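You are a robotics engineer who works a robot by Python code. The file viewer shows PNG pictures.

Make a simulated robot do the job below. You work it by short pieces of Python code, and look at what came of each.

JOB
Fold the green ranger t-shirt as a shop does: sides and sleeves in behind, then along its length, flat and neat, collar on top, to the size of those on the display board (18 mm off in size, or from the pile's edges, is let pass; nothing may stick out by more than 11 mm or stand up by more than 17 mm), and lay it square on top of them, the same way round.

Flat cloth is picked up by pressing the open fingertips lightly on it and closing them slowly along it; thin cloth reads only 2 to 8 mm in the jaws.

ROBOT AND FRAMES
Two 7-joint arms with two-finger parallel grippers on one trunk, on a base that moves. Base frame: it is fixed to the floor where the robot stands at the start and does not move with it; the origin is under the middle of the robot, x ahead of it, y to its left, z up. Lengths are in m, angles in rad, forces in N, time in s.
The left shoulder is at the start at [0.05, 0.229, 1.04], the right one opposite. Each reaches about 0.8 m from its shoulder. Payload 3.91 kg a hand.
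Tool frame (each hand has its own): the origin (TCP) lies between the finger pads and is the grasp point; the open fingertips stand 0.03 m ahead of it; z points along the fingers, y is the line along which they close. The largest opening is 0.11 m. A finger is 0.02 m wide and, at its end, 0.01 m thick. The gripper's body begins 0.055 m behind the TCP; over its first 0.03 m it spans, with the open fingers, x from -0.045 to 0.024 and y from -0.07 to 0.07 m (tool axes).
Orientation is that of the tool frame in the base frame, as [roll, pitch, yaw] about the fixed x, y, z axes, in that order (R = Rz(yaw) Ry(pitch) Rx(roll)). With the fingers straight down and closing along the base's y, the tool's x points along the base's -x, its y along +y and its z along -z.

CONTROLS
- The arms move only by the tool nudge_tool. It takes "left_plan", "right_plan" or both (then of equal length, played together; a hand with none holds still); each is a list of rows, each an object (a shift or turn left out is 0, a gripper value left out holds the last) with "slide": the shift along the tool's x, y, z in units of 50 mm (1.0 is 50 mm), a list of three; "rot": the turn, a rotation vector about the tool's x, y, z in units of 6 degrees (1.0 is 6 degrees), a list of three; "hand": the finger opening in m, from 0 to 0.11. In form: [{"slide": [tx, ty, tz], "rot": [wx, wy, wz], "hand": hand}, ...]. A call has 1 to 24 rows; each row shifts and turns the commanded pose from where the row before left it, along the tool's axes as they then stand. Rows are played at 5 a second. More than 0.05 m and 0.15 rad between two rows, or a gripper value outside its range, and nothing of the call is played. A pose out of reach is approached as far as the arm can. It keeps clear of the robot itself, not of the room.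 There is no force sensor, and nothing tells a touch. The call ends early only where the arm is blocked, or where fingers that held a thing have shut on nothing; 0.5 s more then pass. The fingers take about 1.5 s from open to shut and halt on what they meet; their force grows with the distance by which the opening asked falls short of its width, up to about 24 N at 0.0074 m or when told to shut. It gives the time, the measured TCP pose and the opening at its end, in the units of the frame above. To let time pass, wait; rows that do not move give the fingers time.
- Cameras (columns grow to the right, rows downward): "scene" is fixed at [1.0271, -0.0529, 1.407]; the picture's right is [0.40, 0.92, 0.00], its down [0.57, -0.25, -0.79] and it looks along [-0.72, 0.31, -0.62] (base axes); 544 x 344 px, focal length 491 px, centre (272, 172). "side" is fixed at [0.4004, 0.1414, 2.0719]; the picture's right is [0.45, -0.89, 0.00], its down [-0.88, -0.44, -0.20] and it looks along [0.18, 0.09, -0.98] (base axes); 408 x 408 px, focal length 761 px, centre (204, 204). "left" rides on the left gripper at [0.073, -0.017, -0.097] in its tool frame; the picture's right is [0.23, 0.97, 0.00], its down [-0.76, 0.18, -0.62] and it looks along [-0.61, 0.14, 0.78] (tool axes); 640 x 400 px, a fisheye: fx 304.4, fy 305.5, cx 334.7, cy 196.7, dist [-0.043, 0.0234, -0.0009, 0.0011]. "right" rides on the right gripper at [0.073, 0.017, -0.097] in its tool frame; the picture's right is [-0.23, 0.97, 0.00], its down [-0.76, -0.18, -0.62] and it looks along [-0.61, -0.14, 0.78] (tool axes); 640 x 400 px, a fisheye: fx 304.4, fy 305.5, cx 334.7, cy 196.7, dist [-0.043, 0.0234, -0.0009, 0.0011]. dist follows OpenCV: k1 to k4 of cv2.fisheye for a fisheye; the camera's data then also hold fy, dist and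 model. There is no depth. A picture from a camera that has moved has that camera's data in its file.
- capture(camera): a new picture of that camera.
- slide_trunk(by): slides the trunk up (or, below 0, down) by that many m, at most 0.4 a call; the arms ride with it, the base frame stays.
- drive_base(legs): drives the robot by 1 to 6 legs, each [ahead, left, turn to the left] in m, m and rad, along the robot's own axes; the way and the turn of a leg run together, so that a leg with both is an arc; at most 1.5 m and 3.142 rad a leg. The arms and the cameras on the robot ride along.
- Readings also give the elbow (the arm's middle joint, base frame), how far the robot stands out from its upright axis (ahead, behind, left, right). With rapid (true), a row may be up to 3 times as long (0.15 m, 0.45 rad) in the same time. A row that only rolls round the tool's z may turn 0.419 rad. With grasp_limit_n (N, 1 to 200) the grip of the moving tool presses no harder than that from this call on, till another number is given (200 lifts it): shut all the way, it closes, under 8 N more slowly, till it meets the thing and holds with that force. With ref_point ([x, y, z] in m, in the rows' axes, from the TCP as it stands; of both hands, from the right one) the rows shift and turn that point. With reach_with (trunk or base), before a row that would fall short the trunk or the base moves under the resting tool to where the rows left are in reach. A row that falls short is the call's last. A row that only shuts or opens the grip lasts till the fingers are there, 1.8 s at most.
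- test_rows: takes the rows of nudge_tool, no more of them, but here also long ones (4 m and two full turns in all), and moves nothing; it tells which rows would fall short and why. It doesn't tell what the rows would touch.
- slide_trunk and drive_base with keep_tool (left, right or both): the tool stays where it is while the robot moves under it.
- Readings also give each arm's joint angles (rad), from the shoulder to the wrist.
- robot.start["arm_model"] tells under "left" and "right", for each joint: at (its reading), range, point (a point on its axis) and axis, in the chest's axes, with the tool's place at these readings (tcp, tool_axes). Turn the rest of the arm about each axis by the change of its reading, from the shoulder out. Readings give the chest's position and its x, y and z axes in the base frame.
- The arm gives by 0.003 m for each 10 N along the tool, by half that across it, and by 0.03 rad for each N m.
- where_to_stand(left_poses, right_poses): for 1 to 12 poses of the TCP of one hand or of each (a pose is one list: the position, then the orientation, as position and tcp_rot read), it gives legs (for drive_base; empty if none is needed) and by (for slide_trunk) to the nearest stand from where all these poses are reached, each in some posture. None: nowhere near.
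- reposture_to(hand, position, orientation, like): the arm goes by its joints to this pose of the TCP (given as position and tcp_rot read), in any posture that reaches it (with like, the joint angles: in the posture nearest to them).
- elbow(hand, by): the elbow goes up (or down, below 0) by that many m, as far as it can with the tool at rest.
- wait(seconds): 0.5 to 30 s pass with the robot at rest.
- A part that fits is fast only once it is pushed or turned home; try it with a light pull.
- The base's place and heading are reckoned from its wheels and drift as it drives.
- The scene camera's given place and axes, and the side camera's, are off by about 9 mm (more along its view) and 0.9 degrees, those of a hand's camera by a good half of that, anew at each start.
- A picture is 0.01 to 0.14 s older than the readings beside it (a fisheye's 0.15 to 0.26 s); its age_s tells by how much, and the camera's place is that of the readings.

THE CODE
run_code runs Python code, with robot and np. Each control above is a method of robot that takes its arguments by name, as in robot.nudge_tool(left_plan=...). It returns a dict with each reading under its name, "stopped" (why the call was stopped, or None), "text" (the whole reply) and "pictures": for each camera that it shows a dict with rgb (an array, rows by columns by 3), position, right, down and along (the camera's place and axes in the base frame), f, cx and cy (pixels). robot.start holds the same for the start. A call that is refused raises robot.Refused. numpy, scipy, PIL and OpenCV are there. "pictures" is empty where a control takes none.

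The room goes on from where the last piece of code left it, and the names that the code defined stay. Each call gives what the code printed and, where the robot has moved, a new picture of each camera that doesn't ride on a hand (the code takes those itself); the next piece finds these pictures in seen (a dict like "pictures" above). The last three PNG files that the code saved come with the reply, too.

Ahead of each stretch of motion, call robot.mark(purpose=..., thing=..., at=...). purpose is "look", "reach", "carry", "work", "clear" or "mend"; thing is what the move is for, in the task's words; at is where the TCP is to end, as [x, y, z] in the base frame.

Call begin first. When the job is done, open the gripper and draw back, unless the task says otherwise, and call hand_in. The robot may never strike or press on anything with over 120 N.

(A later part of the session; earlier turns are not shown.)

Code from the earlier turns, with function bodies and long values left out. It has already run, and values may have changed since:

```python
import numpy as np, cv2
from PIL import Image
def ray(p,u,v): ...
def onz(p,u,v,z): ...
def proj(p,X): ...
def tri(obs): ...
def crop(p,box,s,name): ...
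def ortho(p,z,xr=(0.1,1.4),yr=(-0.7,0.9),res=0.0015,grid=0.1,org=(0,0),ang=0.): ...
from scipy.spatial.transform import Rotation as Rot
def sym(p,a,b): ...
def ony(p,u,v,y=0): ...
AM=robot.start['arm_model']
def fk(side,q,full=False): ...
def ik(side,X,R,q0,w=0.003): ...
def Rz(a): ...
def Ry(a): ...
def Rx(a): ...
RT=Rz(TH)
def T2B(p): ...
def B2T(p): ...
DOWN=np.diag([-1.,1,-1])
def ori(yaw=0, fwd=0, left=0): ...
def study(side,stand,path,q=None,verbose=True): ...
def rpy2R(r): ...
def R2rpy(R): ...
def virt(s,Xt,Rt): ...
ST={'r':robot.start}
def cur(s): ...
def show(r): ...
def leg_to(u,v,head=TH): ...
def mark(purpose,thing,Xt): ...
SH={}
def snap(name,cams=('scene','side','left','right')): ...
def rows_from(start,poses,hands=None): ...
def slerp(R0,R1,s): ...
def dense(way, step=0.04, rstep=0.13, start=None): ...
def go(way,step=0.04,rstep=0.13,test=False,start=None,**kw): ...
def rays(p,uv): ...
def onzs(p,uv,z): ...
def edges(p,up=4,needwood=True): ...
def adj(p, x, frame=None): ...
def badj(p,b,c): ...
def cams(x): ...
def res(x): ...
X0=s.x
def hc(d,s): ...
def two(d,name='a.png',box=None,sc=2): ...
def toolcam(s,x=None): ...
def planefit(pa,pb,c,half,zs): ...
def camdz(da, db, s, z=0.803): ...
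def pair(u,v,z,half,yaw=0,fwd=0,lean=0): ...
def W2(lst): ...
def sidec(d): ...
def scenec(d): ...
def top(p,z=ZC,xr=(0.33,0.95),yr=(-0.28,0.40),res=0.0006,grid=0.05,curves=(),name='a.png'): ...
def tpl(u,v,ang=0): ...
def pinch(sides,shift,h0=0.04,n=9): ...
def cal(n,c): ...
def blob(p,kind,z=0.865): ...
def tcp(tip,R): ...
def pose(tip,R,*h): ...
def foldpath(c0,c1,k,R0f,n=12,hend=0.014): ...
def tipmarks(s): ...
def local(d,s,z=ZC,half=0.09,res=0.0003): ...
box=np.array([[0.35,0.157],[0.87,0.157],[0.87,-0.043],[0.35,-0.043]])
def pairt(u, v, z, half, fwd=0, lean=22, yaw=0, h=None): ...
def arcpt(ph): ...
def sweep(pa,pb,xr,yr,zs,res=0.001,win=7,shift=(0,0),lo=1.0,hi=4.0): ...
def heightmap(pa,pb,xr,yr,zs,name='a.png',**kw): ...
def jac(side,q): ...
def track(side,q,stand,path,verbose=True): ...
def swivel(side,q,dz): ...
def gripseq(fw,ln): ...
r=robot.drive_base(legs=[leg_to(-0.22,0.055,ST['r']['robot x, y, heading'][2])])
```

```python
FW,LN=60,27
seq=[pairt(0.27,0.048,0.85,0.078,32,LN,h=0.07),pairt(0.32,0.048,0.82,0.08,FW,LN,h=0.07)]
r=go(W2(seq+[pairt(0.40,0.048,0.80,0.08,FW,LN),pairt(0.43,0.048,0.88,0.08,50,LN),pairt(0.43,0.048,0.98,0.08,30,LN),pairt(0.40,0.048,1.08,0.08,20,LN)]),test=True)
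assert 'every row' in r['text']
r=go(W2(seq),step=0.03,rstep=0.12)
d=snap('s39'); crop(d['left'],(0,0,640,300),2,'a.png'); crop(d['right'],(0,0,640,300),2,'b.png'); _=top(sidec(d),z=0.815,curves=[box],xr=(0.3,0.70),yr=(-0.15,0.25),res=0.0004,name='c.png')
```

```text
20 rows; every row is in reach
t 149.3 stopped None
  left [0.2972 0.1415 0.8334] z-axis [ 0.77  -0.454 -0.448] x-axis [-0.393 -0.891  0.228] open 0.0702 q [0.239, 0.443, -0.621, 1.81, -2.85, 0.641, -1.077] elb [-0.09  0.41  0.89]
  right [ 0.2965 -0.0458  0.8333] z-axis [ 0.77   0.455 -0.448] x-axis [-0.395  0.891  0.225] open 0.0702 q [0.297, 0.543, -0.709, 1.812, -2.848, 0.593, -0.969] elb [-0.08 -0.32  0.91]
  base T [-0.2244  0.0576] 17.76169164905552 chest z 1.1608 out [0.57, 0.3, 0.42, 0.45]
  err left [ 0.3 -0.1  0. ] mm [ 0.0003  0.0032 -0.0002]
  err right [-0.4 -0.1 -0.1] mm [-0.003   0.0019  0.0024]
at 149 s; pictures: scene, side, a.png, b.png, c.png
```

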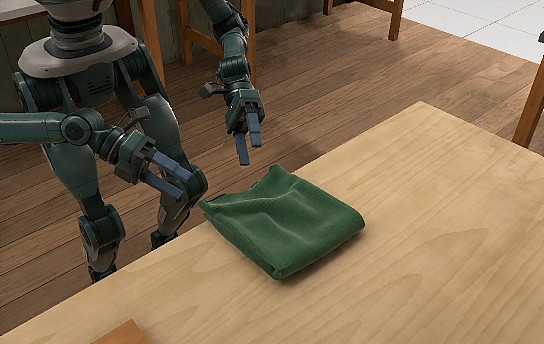

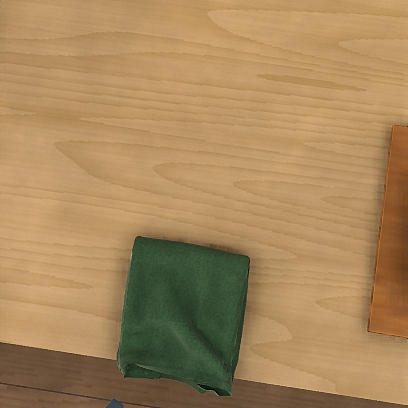

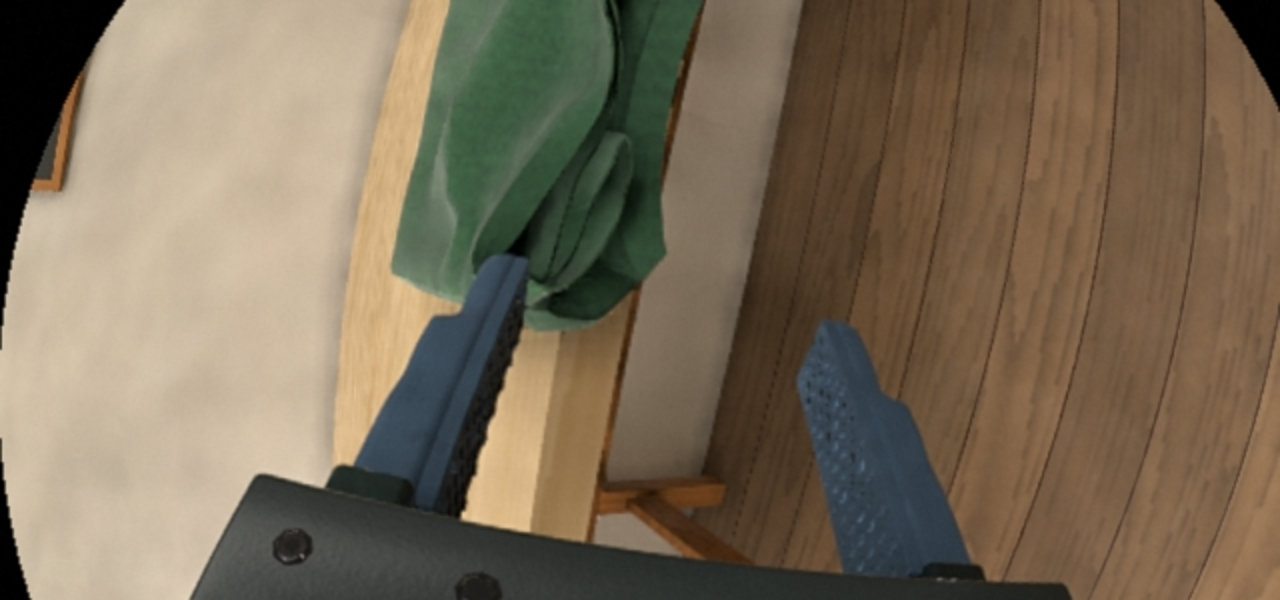

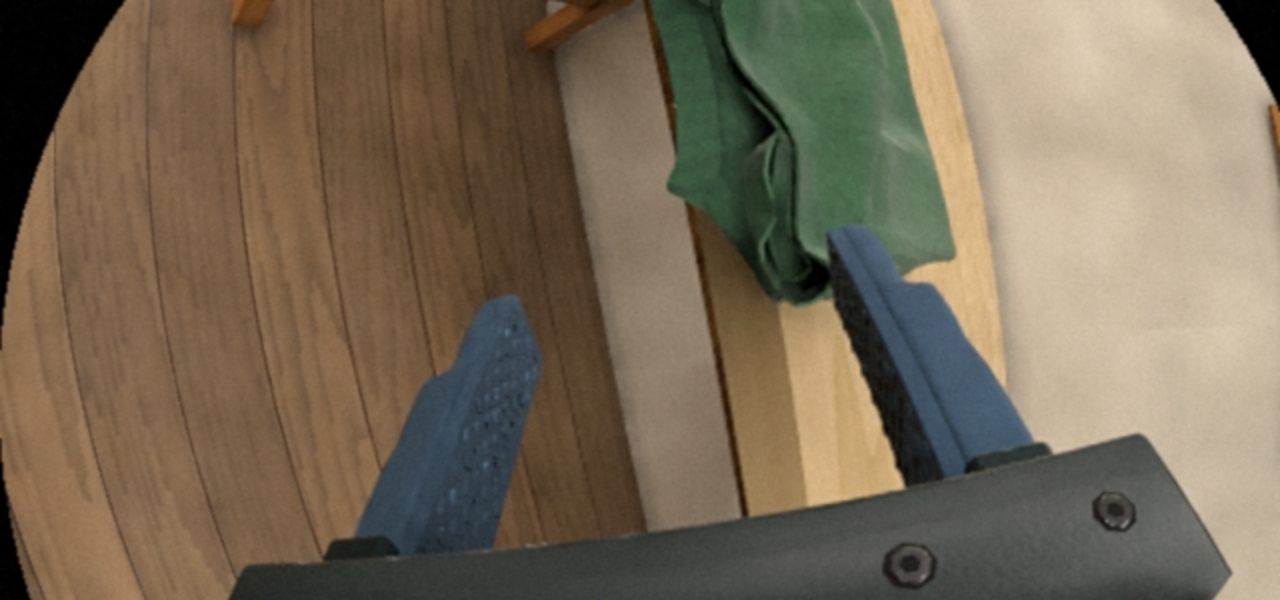

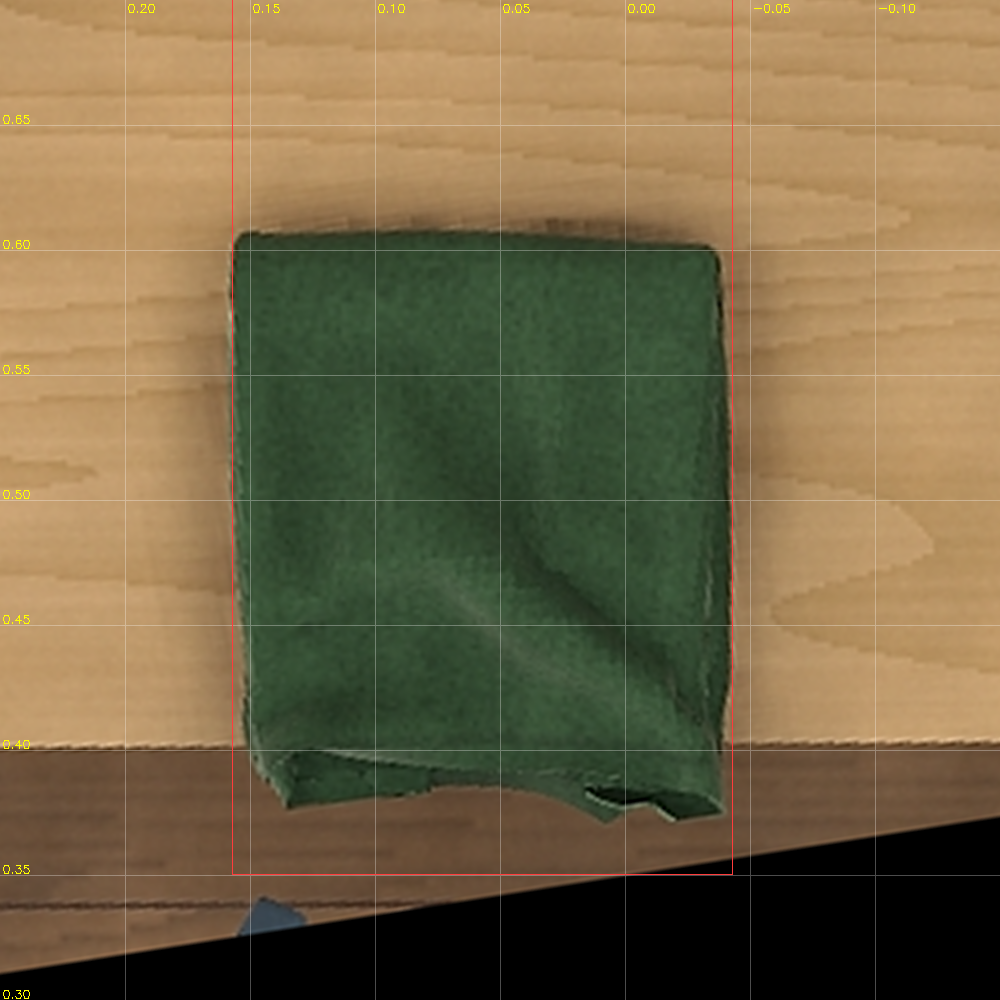

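```python
def front(p,u,vr=(-0.08,0.19),zr=(0.745,0.865),res=0.0002,gain=1.6):
    vs=np.arange(vr[1],vr[0],-res); zs=np.arange(zr[1],zr[0],-res); Zg,Vg=np.meshgrid(zs,vs,indexing='ij')
    W=np.stack([np.full_like(Vg,u),Vg,Zg],-1)@RT.T; uv=proj(p,W).astype(np.float32)
    im=cv2.remap(p['rgb'],uv[...,0]-.5,uv[...,1]-.5,cv2.INTER_CUBIC); im=np.clip(im.astype(float)*gain,0,255).astype(np.uint8); ov=im.copy()
    for v in np.arange(np.ceil(vr[0]/0.02)*0.02,vr[1],0.02):
        c=int((vr[1]-v)/res); cv2.line(ov,(c,0),(c,im.shape[0]),(255,255,255),1); cv2.putText(im,'%.2f'%v,(c+2,12),0,0.45,(255,255,0),1)
    for z in np.arange(np.ceil(zr[0]/0.01)*0.01,zr[1],0.01):
        c=int((zr[1]-z)/res); cv2.line(ov,(0,c),(im.shape[1],c),(255,255,255),1); cv2.putText(im,'%.2f'%z,(2,c-2),0,0.45,(255,0,0),1)
    return cv2.addWeighted(ov,0.25,im,0.75,0)
d=SH['s39']; pl,pr=hc(d,'left'),hc(d,'right')
Image.fromarray(np.vstack([front(pl,0.39,gain=1.3),front(pr,0.39,gain=1.3)])).save('a.png')
for p,pts in[(pl,[(558,340),(545,440),(533,525)]),(pr,[(779,310),(793,400),(806,500)])]:
    print([B2T(onz(p,x/2,y/2,0.8015))[:2] for x,y in pts])
ps=sidec(d)
def sp(u,v,z=0.815): return proj(ps,T2B((u,v,z)))
print('neckR',tri([(pr,668/2,190/2),(ps,*sp(0.371,0.007))]))
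print('neckR',B2T(tri([(pr,668/2,190/2),(ps,*sp(0.371,0.007))])[0]))
print('hemL top',B2T(tri([(pl,478/2,262/2),(scenec(d),190+522/6,150+80/6)])[0]))
```

```text
[array([0.4118, 0.1508]), array([0.4081, 0.1911]), array([0.4074, 0.2289])]
[array([ 0.401 , -0.0449]), array([ 0.3999, -0.0783]), array([ 0.3985, -0.118 ])]
neckR (array([0.3502, 0.1197, 0.7853]), [array([-0.8, -2.7]), array([ 1.2, -0. ])])
neckR [0.3701 0.005  0.7853]
hemL top [0.401  0.1292 0.8468]
at 149 s; pictures: a.png
```

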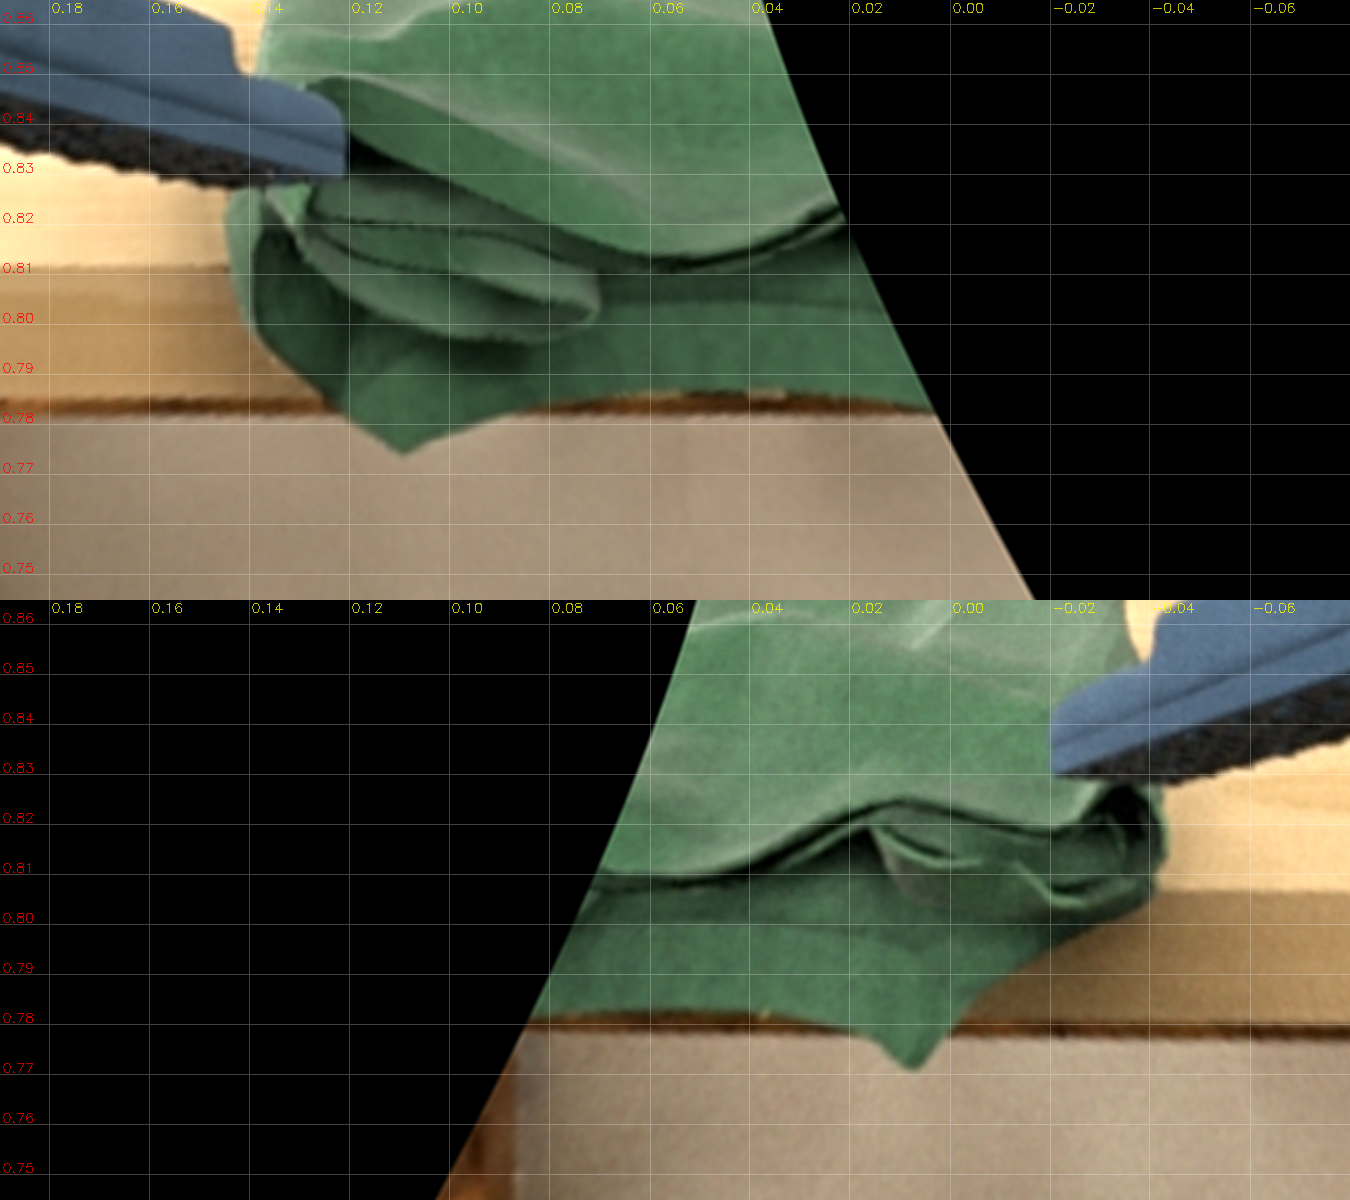

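```python
CA=np.array([np.cos(np.radians(FW)),0,np.sin(np.radians(FW))])  # closing axis, toward the upper finger
VL,VR=0.126,-0.023
def lowpad(uL,uR,z,o,h=True,fw=None):
    out=[]
    for sg,u,v in((1,uL,VL),(-1,uR,VR)):
        R=Ry(-np.radians(FW))@Rx(-sg*np.radians(LN))@Rz(sg*np.pi/2)@DOWN
        tip=np.array([u,v,z])+CA*o/2; out.append(pose(tip,R,o if h is True else h))
    return tuple(out)
seq=[lowpad(0.335,0.33,0.764,0.11),lowpad(0.384,0.378,0.757,0.11)]
r=go(W2(seq),step=[0.012,0.012])
d=snap('s40'); crop(d['left'],(100,0,580,300),2,'a.png'); crop(d['right'],(100,0,580,300),2,'b.png'); crop(d['scene'],(150,110,380,290),5,'c.png')
```

```text
t 152.3 stopped None
  left [0.3886 0.1395 0.8178] z-axis [ 0.77  -0.454 -0.448] x-axis [-0.393 -0.891  0.228] open 0.1102 q [0.517, 0.367, -0.726, 1.401, -2.649, 0.492, -1.196] elb [-0.01  0.38  0.91]
  right [ 0.3825 -0.0376  0.8183] z-axis [ 0.777  0.45  -0.44 ] x-axis [-0.388  0.893  0.228] open 0.1102 q [0.545, 0.429, -0.812, 1.428, -2.686, 0.454, -1.075] elb [-0.01 -0.29  0.92]
  base T [-0.2244  0.0576] 17.76169164905552 chest z 1.1608 out [0.67, 0.3, 0.4, 0.42]
  err left [ 0.2 -0.1 -0.2] mm [ 0.0003  0.0032 -0.0002]
  err right [ 0.1 -1.   0.3] mm [ 0.0032 -0.0049 -0.0066]
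at 152 s; pictures: scene, side, a.png, b.png, c.png
```

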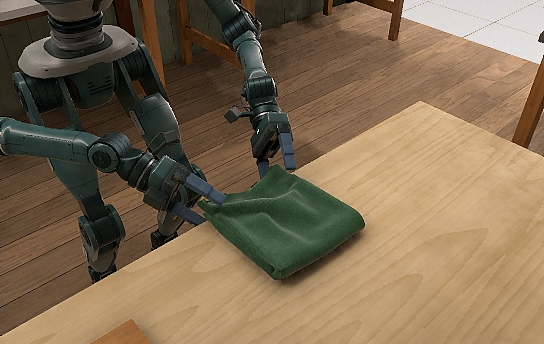

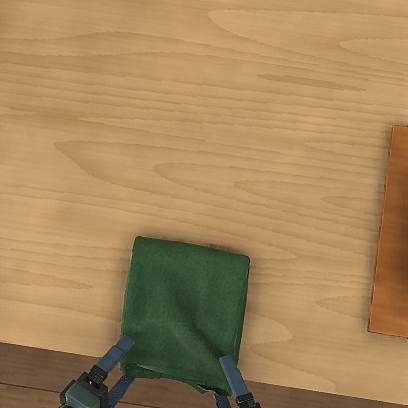

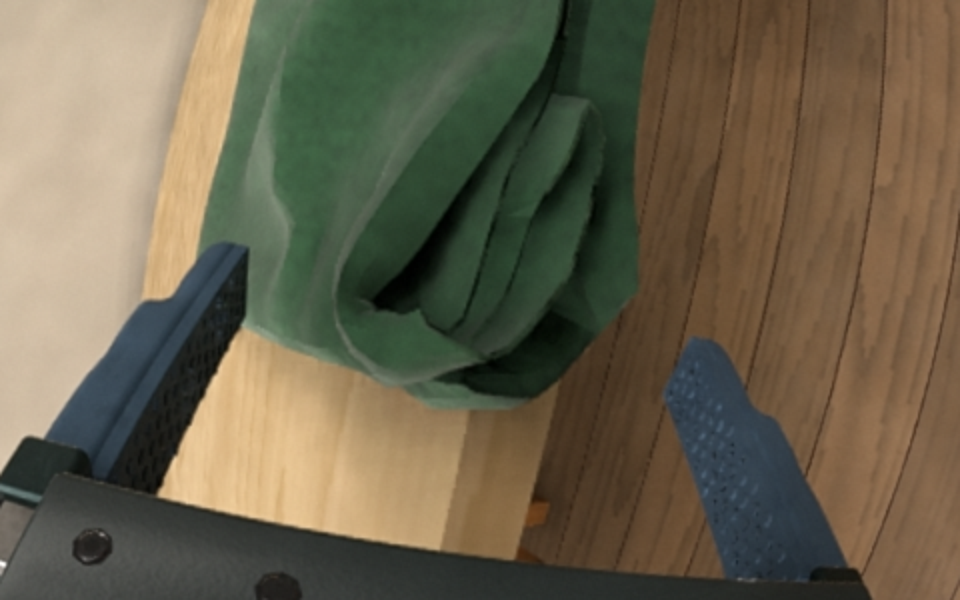

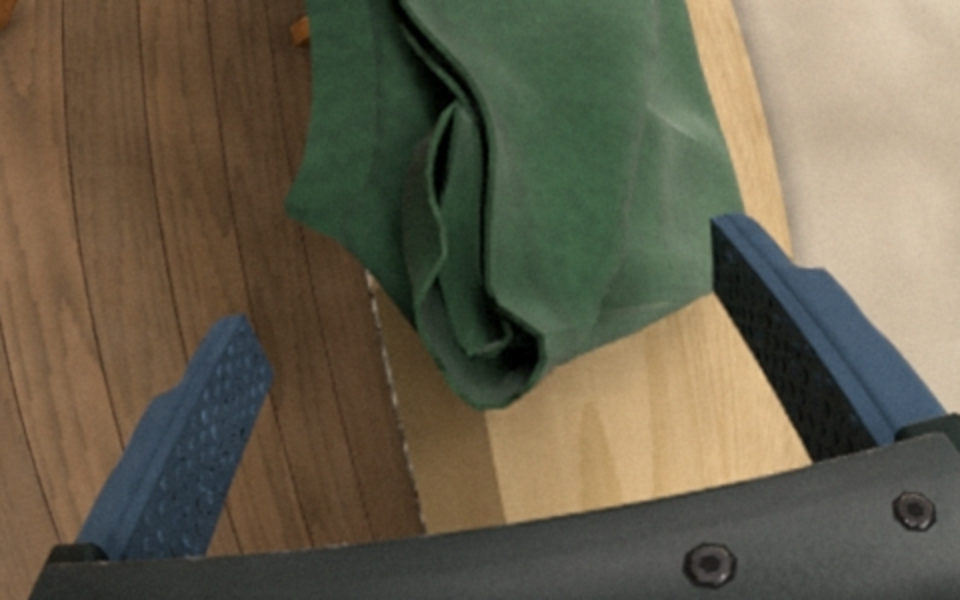

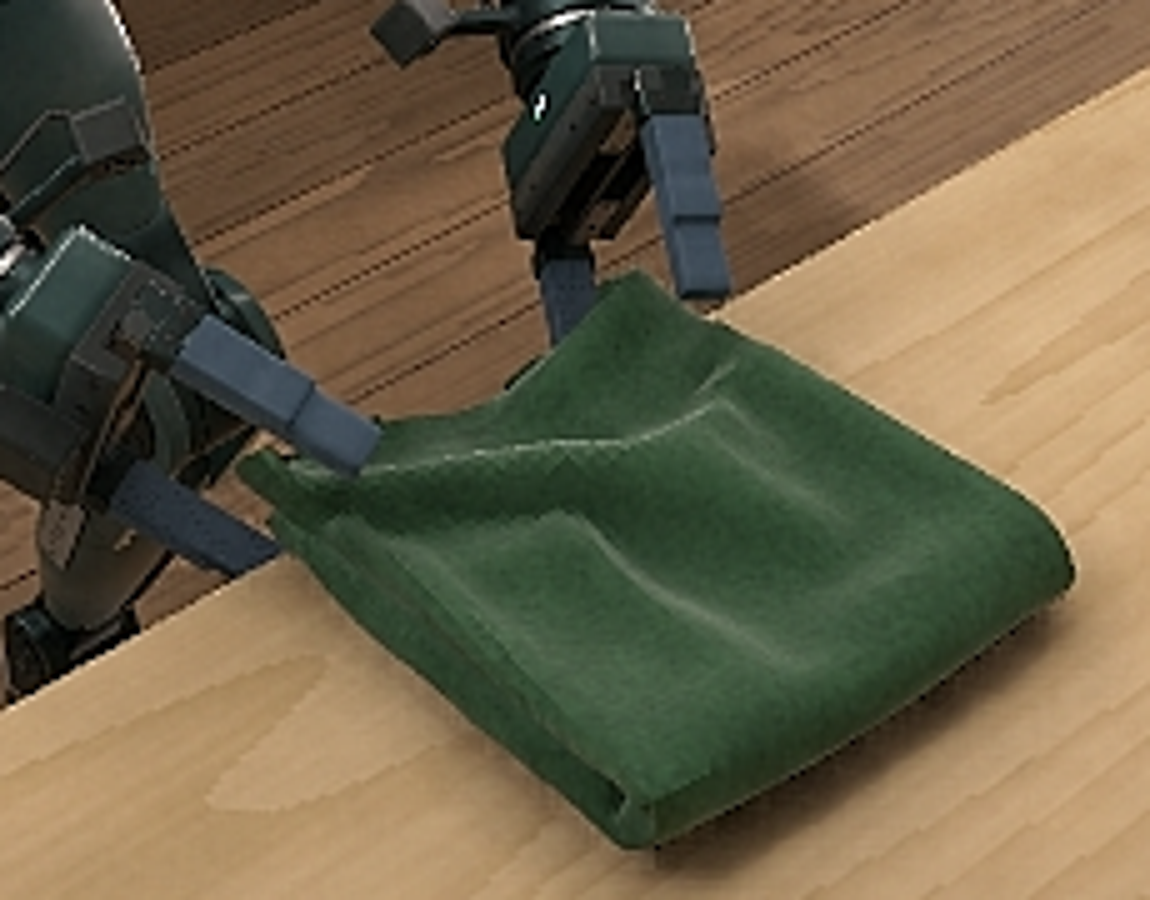

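```python
def line2(o):
    A=[];b=[]
    for p,x,y in o:
        c=B2T(p['position']); r_=B2T(ray(p,x,y)); n=np.array([-r_[2],r_[0]]); n/=np.linalg.norm(n); A.append(n); b.append(n@c[[0,2]])
    return np.linalg.lstsq(np.array(A),np.array(b),rcond=None)[0]
a,b=SH['s39'],SH['s40']
for s,t1,t2,b1,b2 in[('left',(558,340),(466,415),(630,330),(553,420)),('right',(779,310),(484,415),(699,240),(397,400))]:
    print(s,'top',line2([(hc(a,s),t1[0]/2,t1[1]/2),(hc(b,s),100+t2[0]/2,t2[1]/2)]),'bottom',line2([(hc(a,s),b1[0]/2,b1[1]/2),(hc(b,s),100+b2[0]/2,b2[1]/2)]))
for s,n,p1,p2 in[('left','neck',(665,253),(637,287)),('left','flap',(627,135),(590,100)),('left','shoulder',(580,326),(520,405)),('left','puff',(474,262),(337,295)),('right','neck',(668,190),(286,208)),('right','flap',(779,130),(455,100)),('right','loop',(800,304),(490,408))]:
    X,e=tri([(hc(a,s),p1[0]/2,p1[1]/2),(hc(b,s),100+p2[0]/2,p2[1]/2)]); print(s,n,B2T(X),e)
_=top(sidec(b),z=0.80,curves=tipmarks('left')+tipmarks('right'),xr=(0.33,0.50),yr=(-0.1,0.2),res=0.00025,grid=0.02,name='a.png')
for s in('left','right'):
    X,R=cur(s)
    for sg in(-1,1):
        t=X+R@[0,sg*0.06,0.03]; print(s,t,B2T(onz(sidec(b),*proj(sidec(b),T2B(t)),0.80)))
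```

```text
left top [0.3988 0.8082] bottom [0.4021 0.7753]
right top [0.4   0.802] bottom [0.4028 0.772 ]
left neck [0.378  0.1099 0.7834] [array([-0., -0.]), array([-0. ,  0.1])]
left flap [0.3819 0.0724 0.8068] [array([0.1, 0.5]), array([-0.2, -0.9])]
left shoulder [0.379  0.1399 0.8109] [array([ 0.3, -0.5]), array([-0.5,  0.8])]
left puff [0.3997 0.1251 0.8455] [array([ 0.2, -0.4]), array([-0.3,  0.6])]
right neck [0.3683 0.0039 0.7869] [array([-0.1, -1.7]), array([0.3, 2.6])]
right flap [0.3814 0.0148 0.8249] [array([ 0.2, -0.9]), array([-0.4,  1.6])]
right loop [ 0.3761 -0.0417  0.8221] [array([0.2, 0.2]), array([-0.3, -0.3])]
left [0.4418 0.1258 0.8562] [0.4426 0.1312 0.8   ]
left [0.3815 0.1259 0.7525] [0.383  0.1217 0.8   ]
right [ 0.376  -0.0237  0.753 ] [ 0.3777 -0.0225  0.8   ]
right [ 0.4355 -0.0244  0.8572] [ 0.436  -0.0261  0.8   ]
at 152 s; pictures: a.png
```

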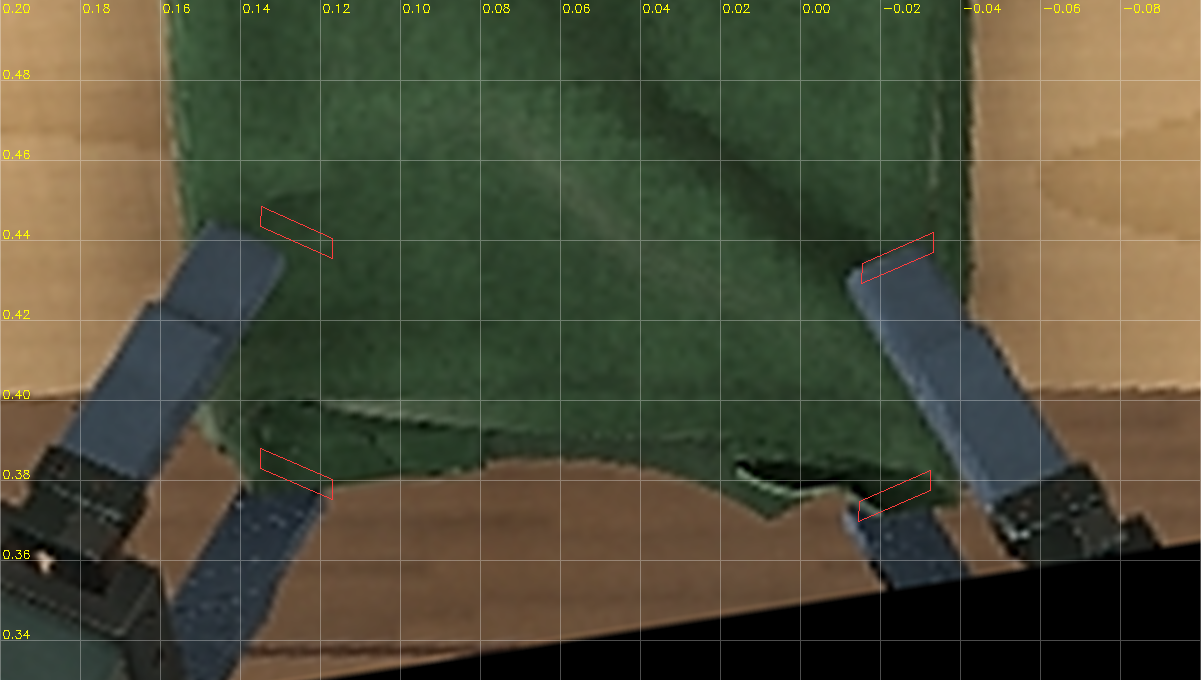

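```python
VL=0.122
seq=[lowpad(0.395,0.395,0.760,0.11)]
for z,u,o in[(0.770,0.395,0.105),(0.780,0.395,0.095),(0.790,0.395,0.085),(0.798,0.395,0.076),(0.806,0.397,0.067),(0.814,0.401,0.058),(0.819,0.406,0.05)]:
    seq.append(lowpad(u,u,z,o))
r=go(W2(seq),step=[0.009]+[0.02]*7)
d=snap('s41'); crop(d['left'],(100,0,580,300),2,'a.png'); crop(d['right'],(100,0,580,300),2,'b.png'); crop(d['scene'],(150,110,380,290),5,'c.png')
```

```text
t 154.4 stopped None
  left [0.3942 0.1363 0.8541] z-axis [ 0.774 -0.454 -0.443] x-axis [-0.395 -0.891  0.223] open 0.0497 q [0.555, 0.374, -0.707, 1.47, -2.651, 0.581, -1.175] elb [-0.    0.38  0.92]
  right [ 0.3959 -0.0362  0.854 ] z-axis [ 0.769  0.457 -0.448] x-axis [-0.394  0.89   0.23 ] open 0.0497 q [0.627, 0.447, -0.826, 1.457, -2.613, 0.534, -1.082] elb [ 0.   -0.29  0.94]
  base T [-0.2244  0.0576] 17.76169164905552 chest z 1.1608 out [0.66, 0.3, 0.4, 0.42]
  err left [-1.1  0.6  0.1] mm [ 0.0021 -0.0051 -0.0007]
  err right [ 0.6  0.4 -0. ] mm [0.0015 0.004  0.0024]
at 155 s; pictures: scene, side, a.png, b.png, c.png
```

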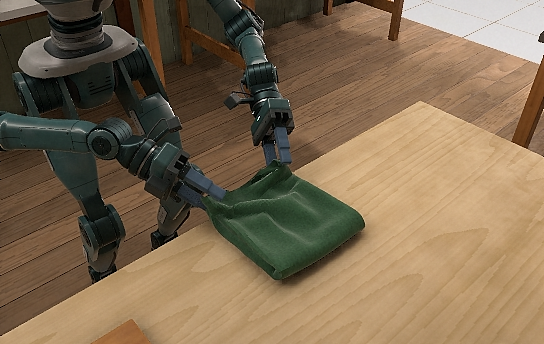

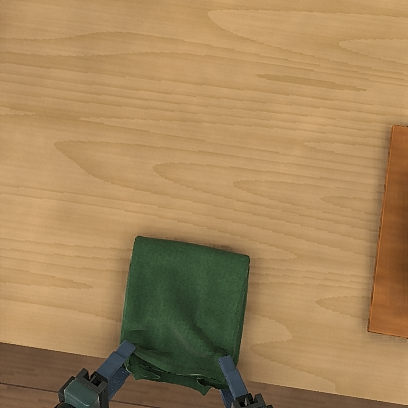

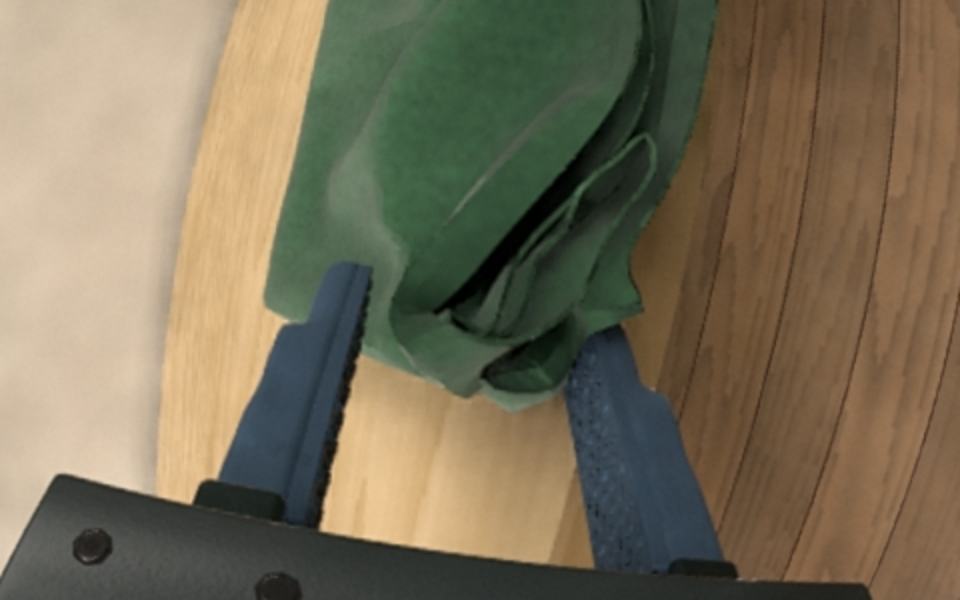

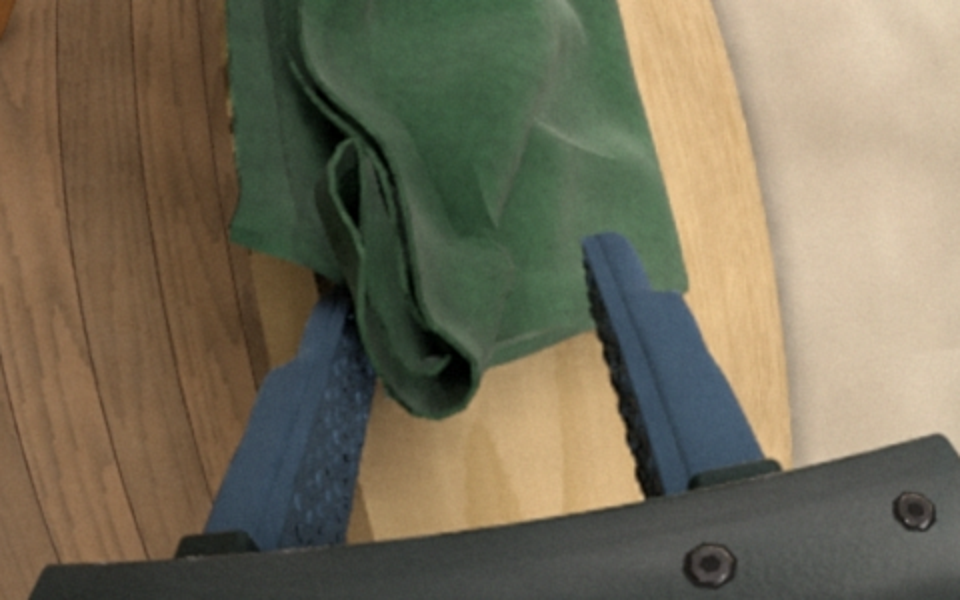

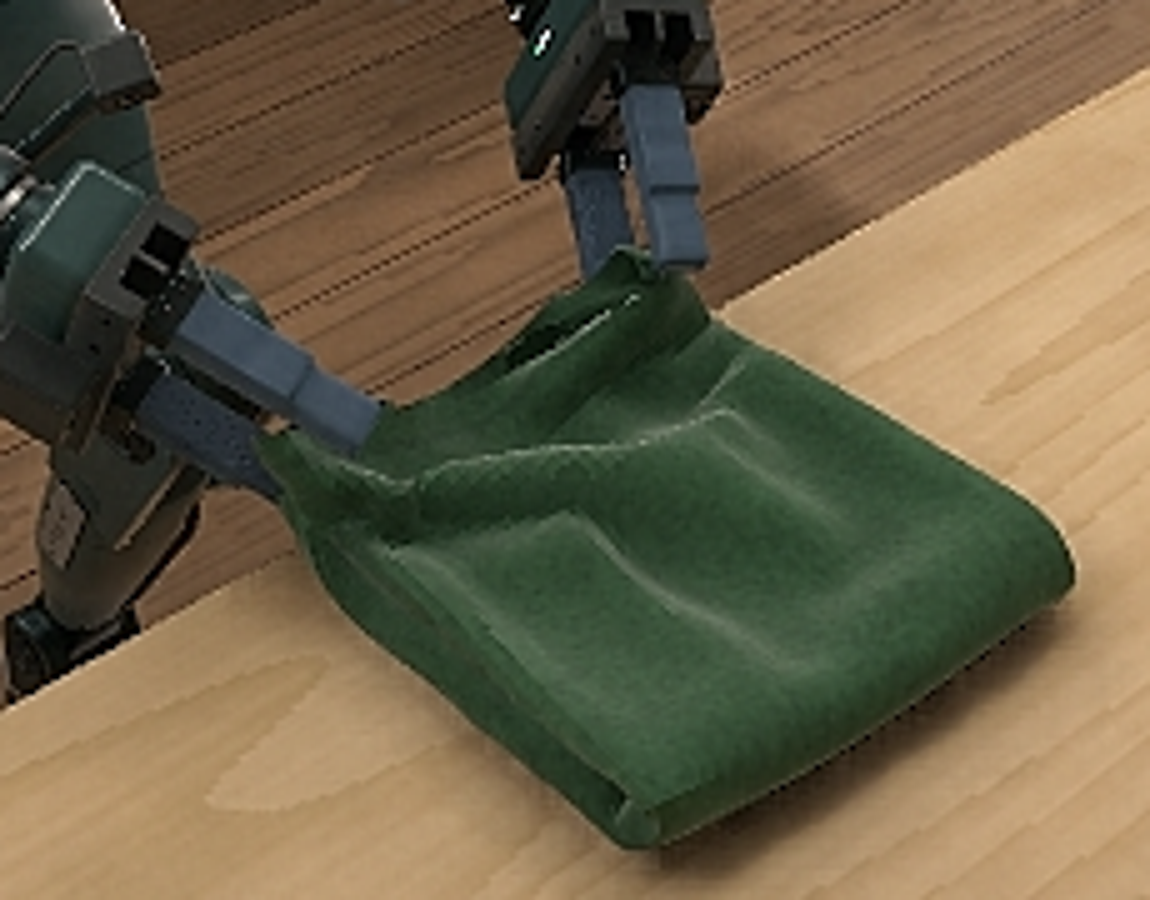

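```python
def toolview(d,s,x=0.0,res=0.00015):
    p=toolcam(s,X0[13:19] if s=='left' else X0[19:25]); p['rgb']=d[s]['rgb']
    ys=np.arange(-0.055,0.055,res); zs=np.arange(0.07,-0.03,-res); Zg,Yg=np.meshgrid(zs,ys,indexing='ij')
    uv=proj(p,np.stack([np.full_like(Yg,x),Yg,Zg],-1)).astype(np.float32)
    im=np.clip(cv2.remap(p['rgb'],uv[...,0]-.5,uv[...,1]-.5,cv2.INTER_CUBIC)*1.4,0,255).astype(np.uint8); ov=im.copy()
    for z in np.arange(-0.02,0.061,0.01):
        c=int((0.07-z)/res); cv2.line(ov,(0,c),(im.shape[1],c),(255,255,255),1); cv2.putText(im,'%.2f'%z,(2,c-2),0,0.45,(255,0,0),1)
    return cv2.addWeighted(ov,0.25,im,0.75,0)
d=SH['s41']; Image.fromarray(np.hstack([toolview(d,'left'),toolview(d,'right')])).save('a.png')
_=top(sidec(d),z=0.83,curves=tipmarks('left')+tipmarks('right'),xr=(0.33,0.50),yr=(-0.1,0.2),res=0.00025,grid=0.02,name='b.png')
for s,n,p1,p2 in[('left','puff',(100+440/2,315/2),(150+640/5,110+295/5)),('left','top',(100+468/2,395/2),(150+632/5,110+247/5)),('right','corner',(100+440/2,418/2),(150+260/5,110+433/5))]:
    X,e=tri([(hc(d,s),*p1),(scenec(d),*p2)]); Xs,R=cur(s); print(s,n,B2T(X),R.T@(B2T(X)-Xs),e)
```

```text
left puff [0.4163 0.1231 0.8496] [ 0.002  -0.0071  0.025 ] [array([ 0.4, -0.4]), array([ 0.1, -0.1])]
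left top [0.3951 0.1374 0.8532] [-0.0016  0.0004  0.0006] [array([-0.3,  0.3]), array([-0.1,  0. ])]
right corner [ 0.387  -0.0365  0.8499] [ 0.0023 -0.0081 -0.0052] [array([  2.1, -12.5]), array([-2.6,  0.8])]
at 155 s; pictures: a.png, b.png
```

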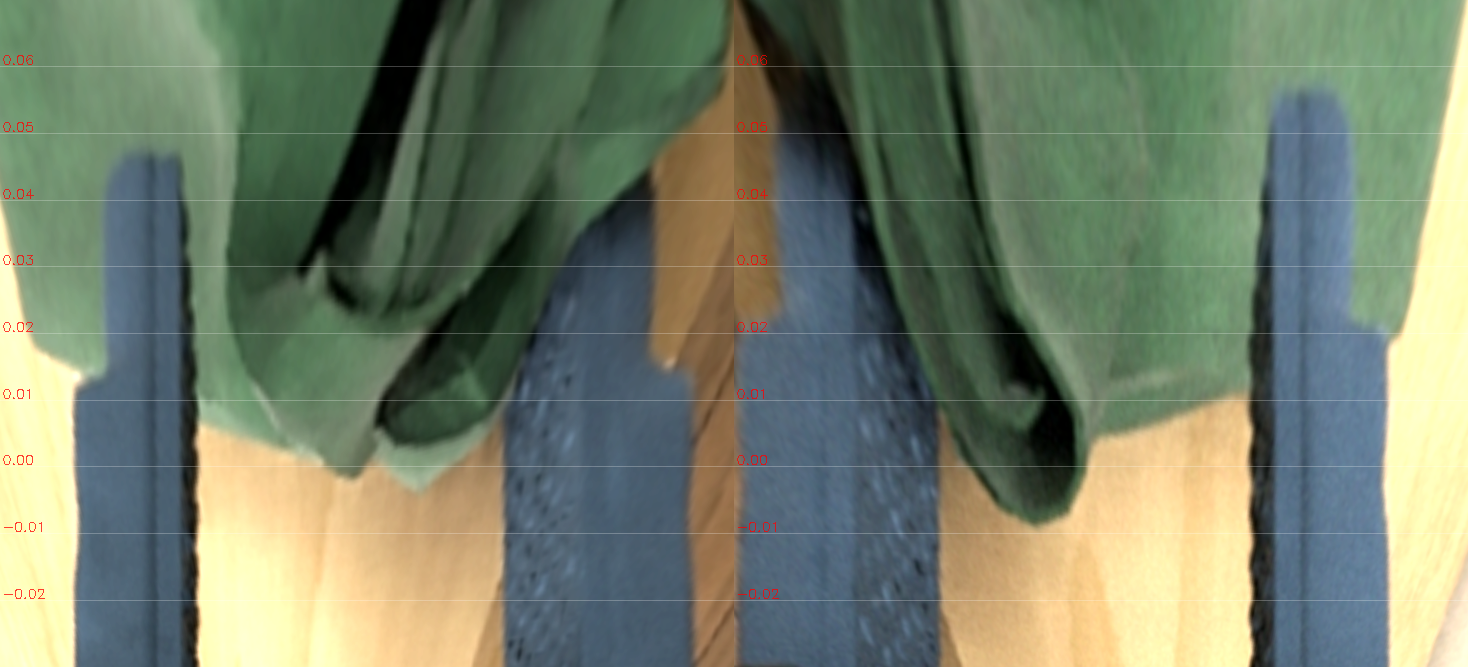

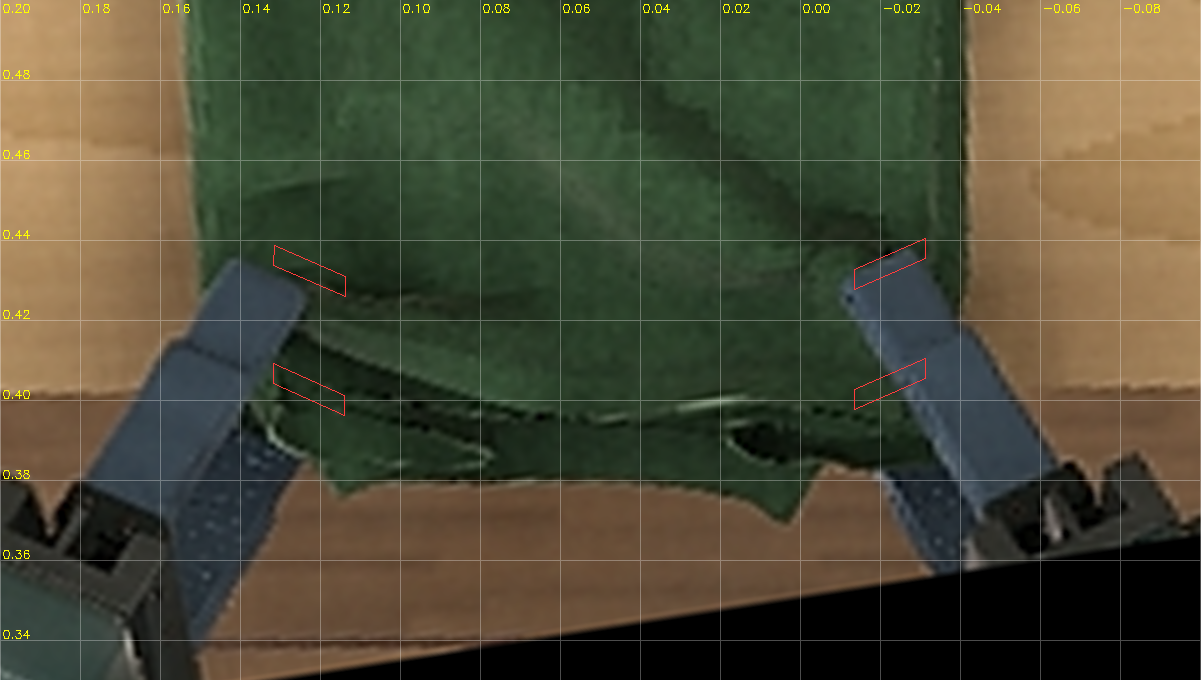

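```python
def lp1(sg,u,v,z,o,fw,h):
    R=Ry(-np.radians(fw))@Rx(-sg*np.radians(LN))@Rz(sg*np.pi/2)@DOWN
    ca=np.array([np.cos(np.radians(fw)),0,np.sin(np.radians(fw))]); return pose(np.array([u,v,z])+ca*o/2,R,h)
seq=[]
for fl,fr,o,h_ in[(54,57,0.05,0.05),(48,54,0.048,0.047),(43,51,0.044,0.042),(41,49,0.038,0.036),(40,48,0.032,0.030),(40,48,0.026,0.024),(40,48,0.020,0.018),(41,48,0.014,0.012),(42,48,0.009,0.006),(43,48,0.006,0.0)]:
    seq.append((lp1(1,0.407,VL,0.819,o,fl,h_),lp1(-1,0.407,VR,0.819,o,fr,h_)))
seq.append(seq[-1])
mark('work','folded t-shirt, grip the collar end',seq[-1][1][0])
r=go(W2(seq),step=0.03,rstep=0.14)
d=snap('s42'); two(d,'a.png',box=(120,0,560,300),sc=2); crop(d['scene'],(150,110,380,290),5,'c.png')
_=top(sidec(d),z=0.82,curves=[box],xr=(0.33,0.64),yr=(-0.1,0.2),res=0.0003,grid=0.02,name='b.png')
```

```text
t 156.8 stopped None
  left [0.3913 0.1351 0.8409] z-axis [ 0.611 -0.457 -0.647] x-axis [-0.311 -0.89   0.334] open 0.0086 q [0.674, 0.37, -0.754, 1.395, -2.417, 0.834, -1.159] elb [0.02 0.38 0.94]
  right [ 0.3892 -0.0362  0.8399] z-axis [ 0.66   0.458 -0.595] x-axis [-0.342  0.889  0.305] open 0.0076 q [0.7, 0.456, -0.873, 1.424, -2.421, 0.693, -1.094] elb [ 0.02 -0.3   0.95]
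  base T [-0.2244  0.0576] 17.76169164905552 chest z 1.1608 out [0.65, 0.3, 0.4, 0.43]
  err left [ 0.4 -0.5  0.3] mm [-0.0044 -0.0049  0.0005]
  err right [0.1 0.4 0.8] mm [ 0.0016 -0.0003  0.0051]
at 157 s; pictures: scene, side, a.png, c.png, b.png
```

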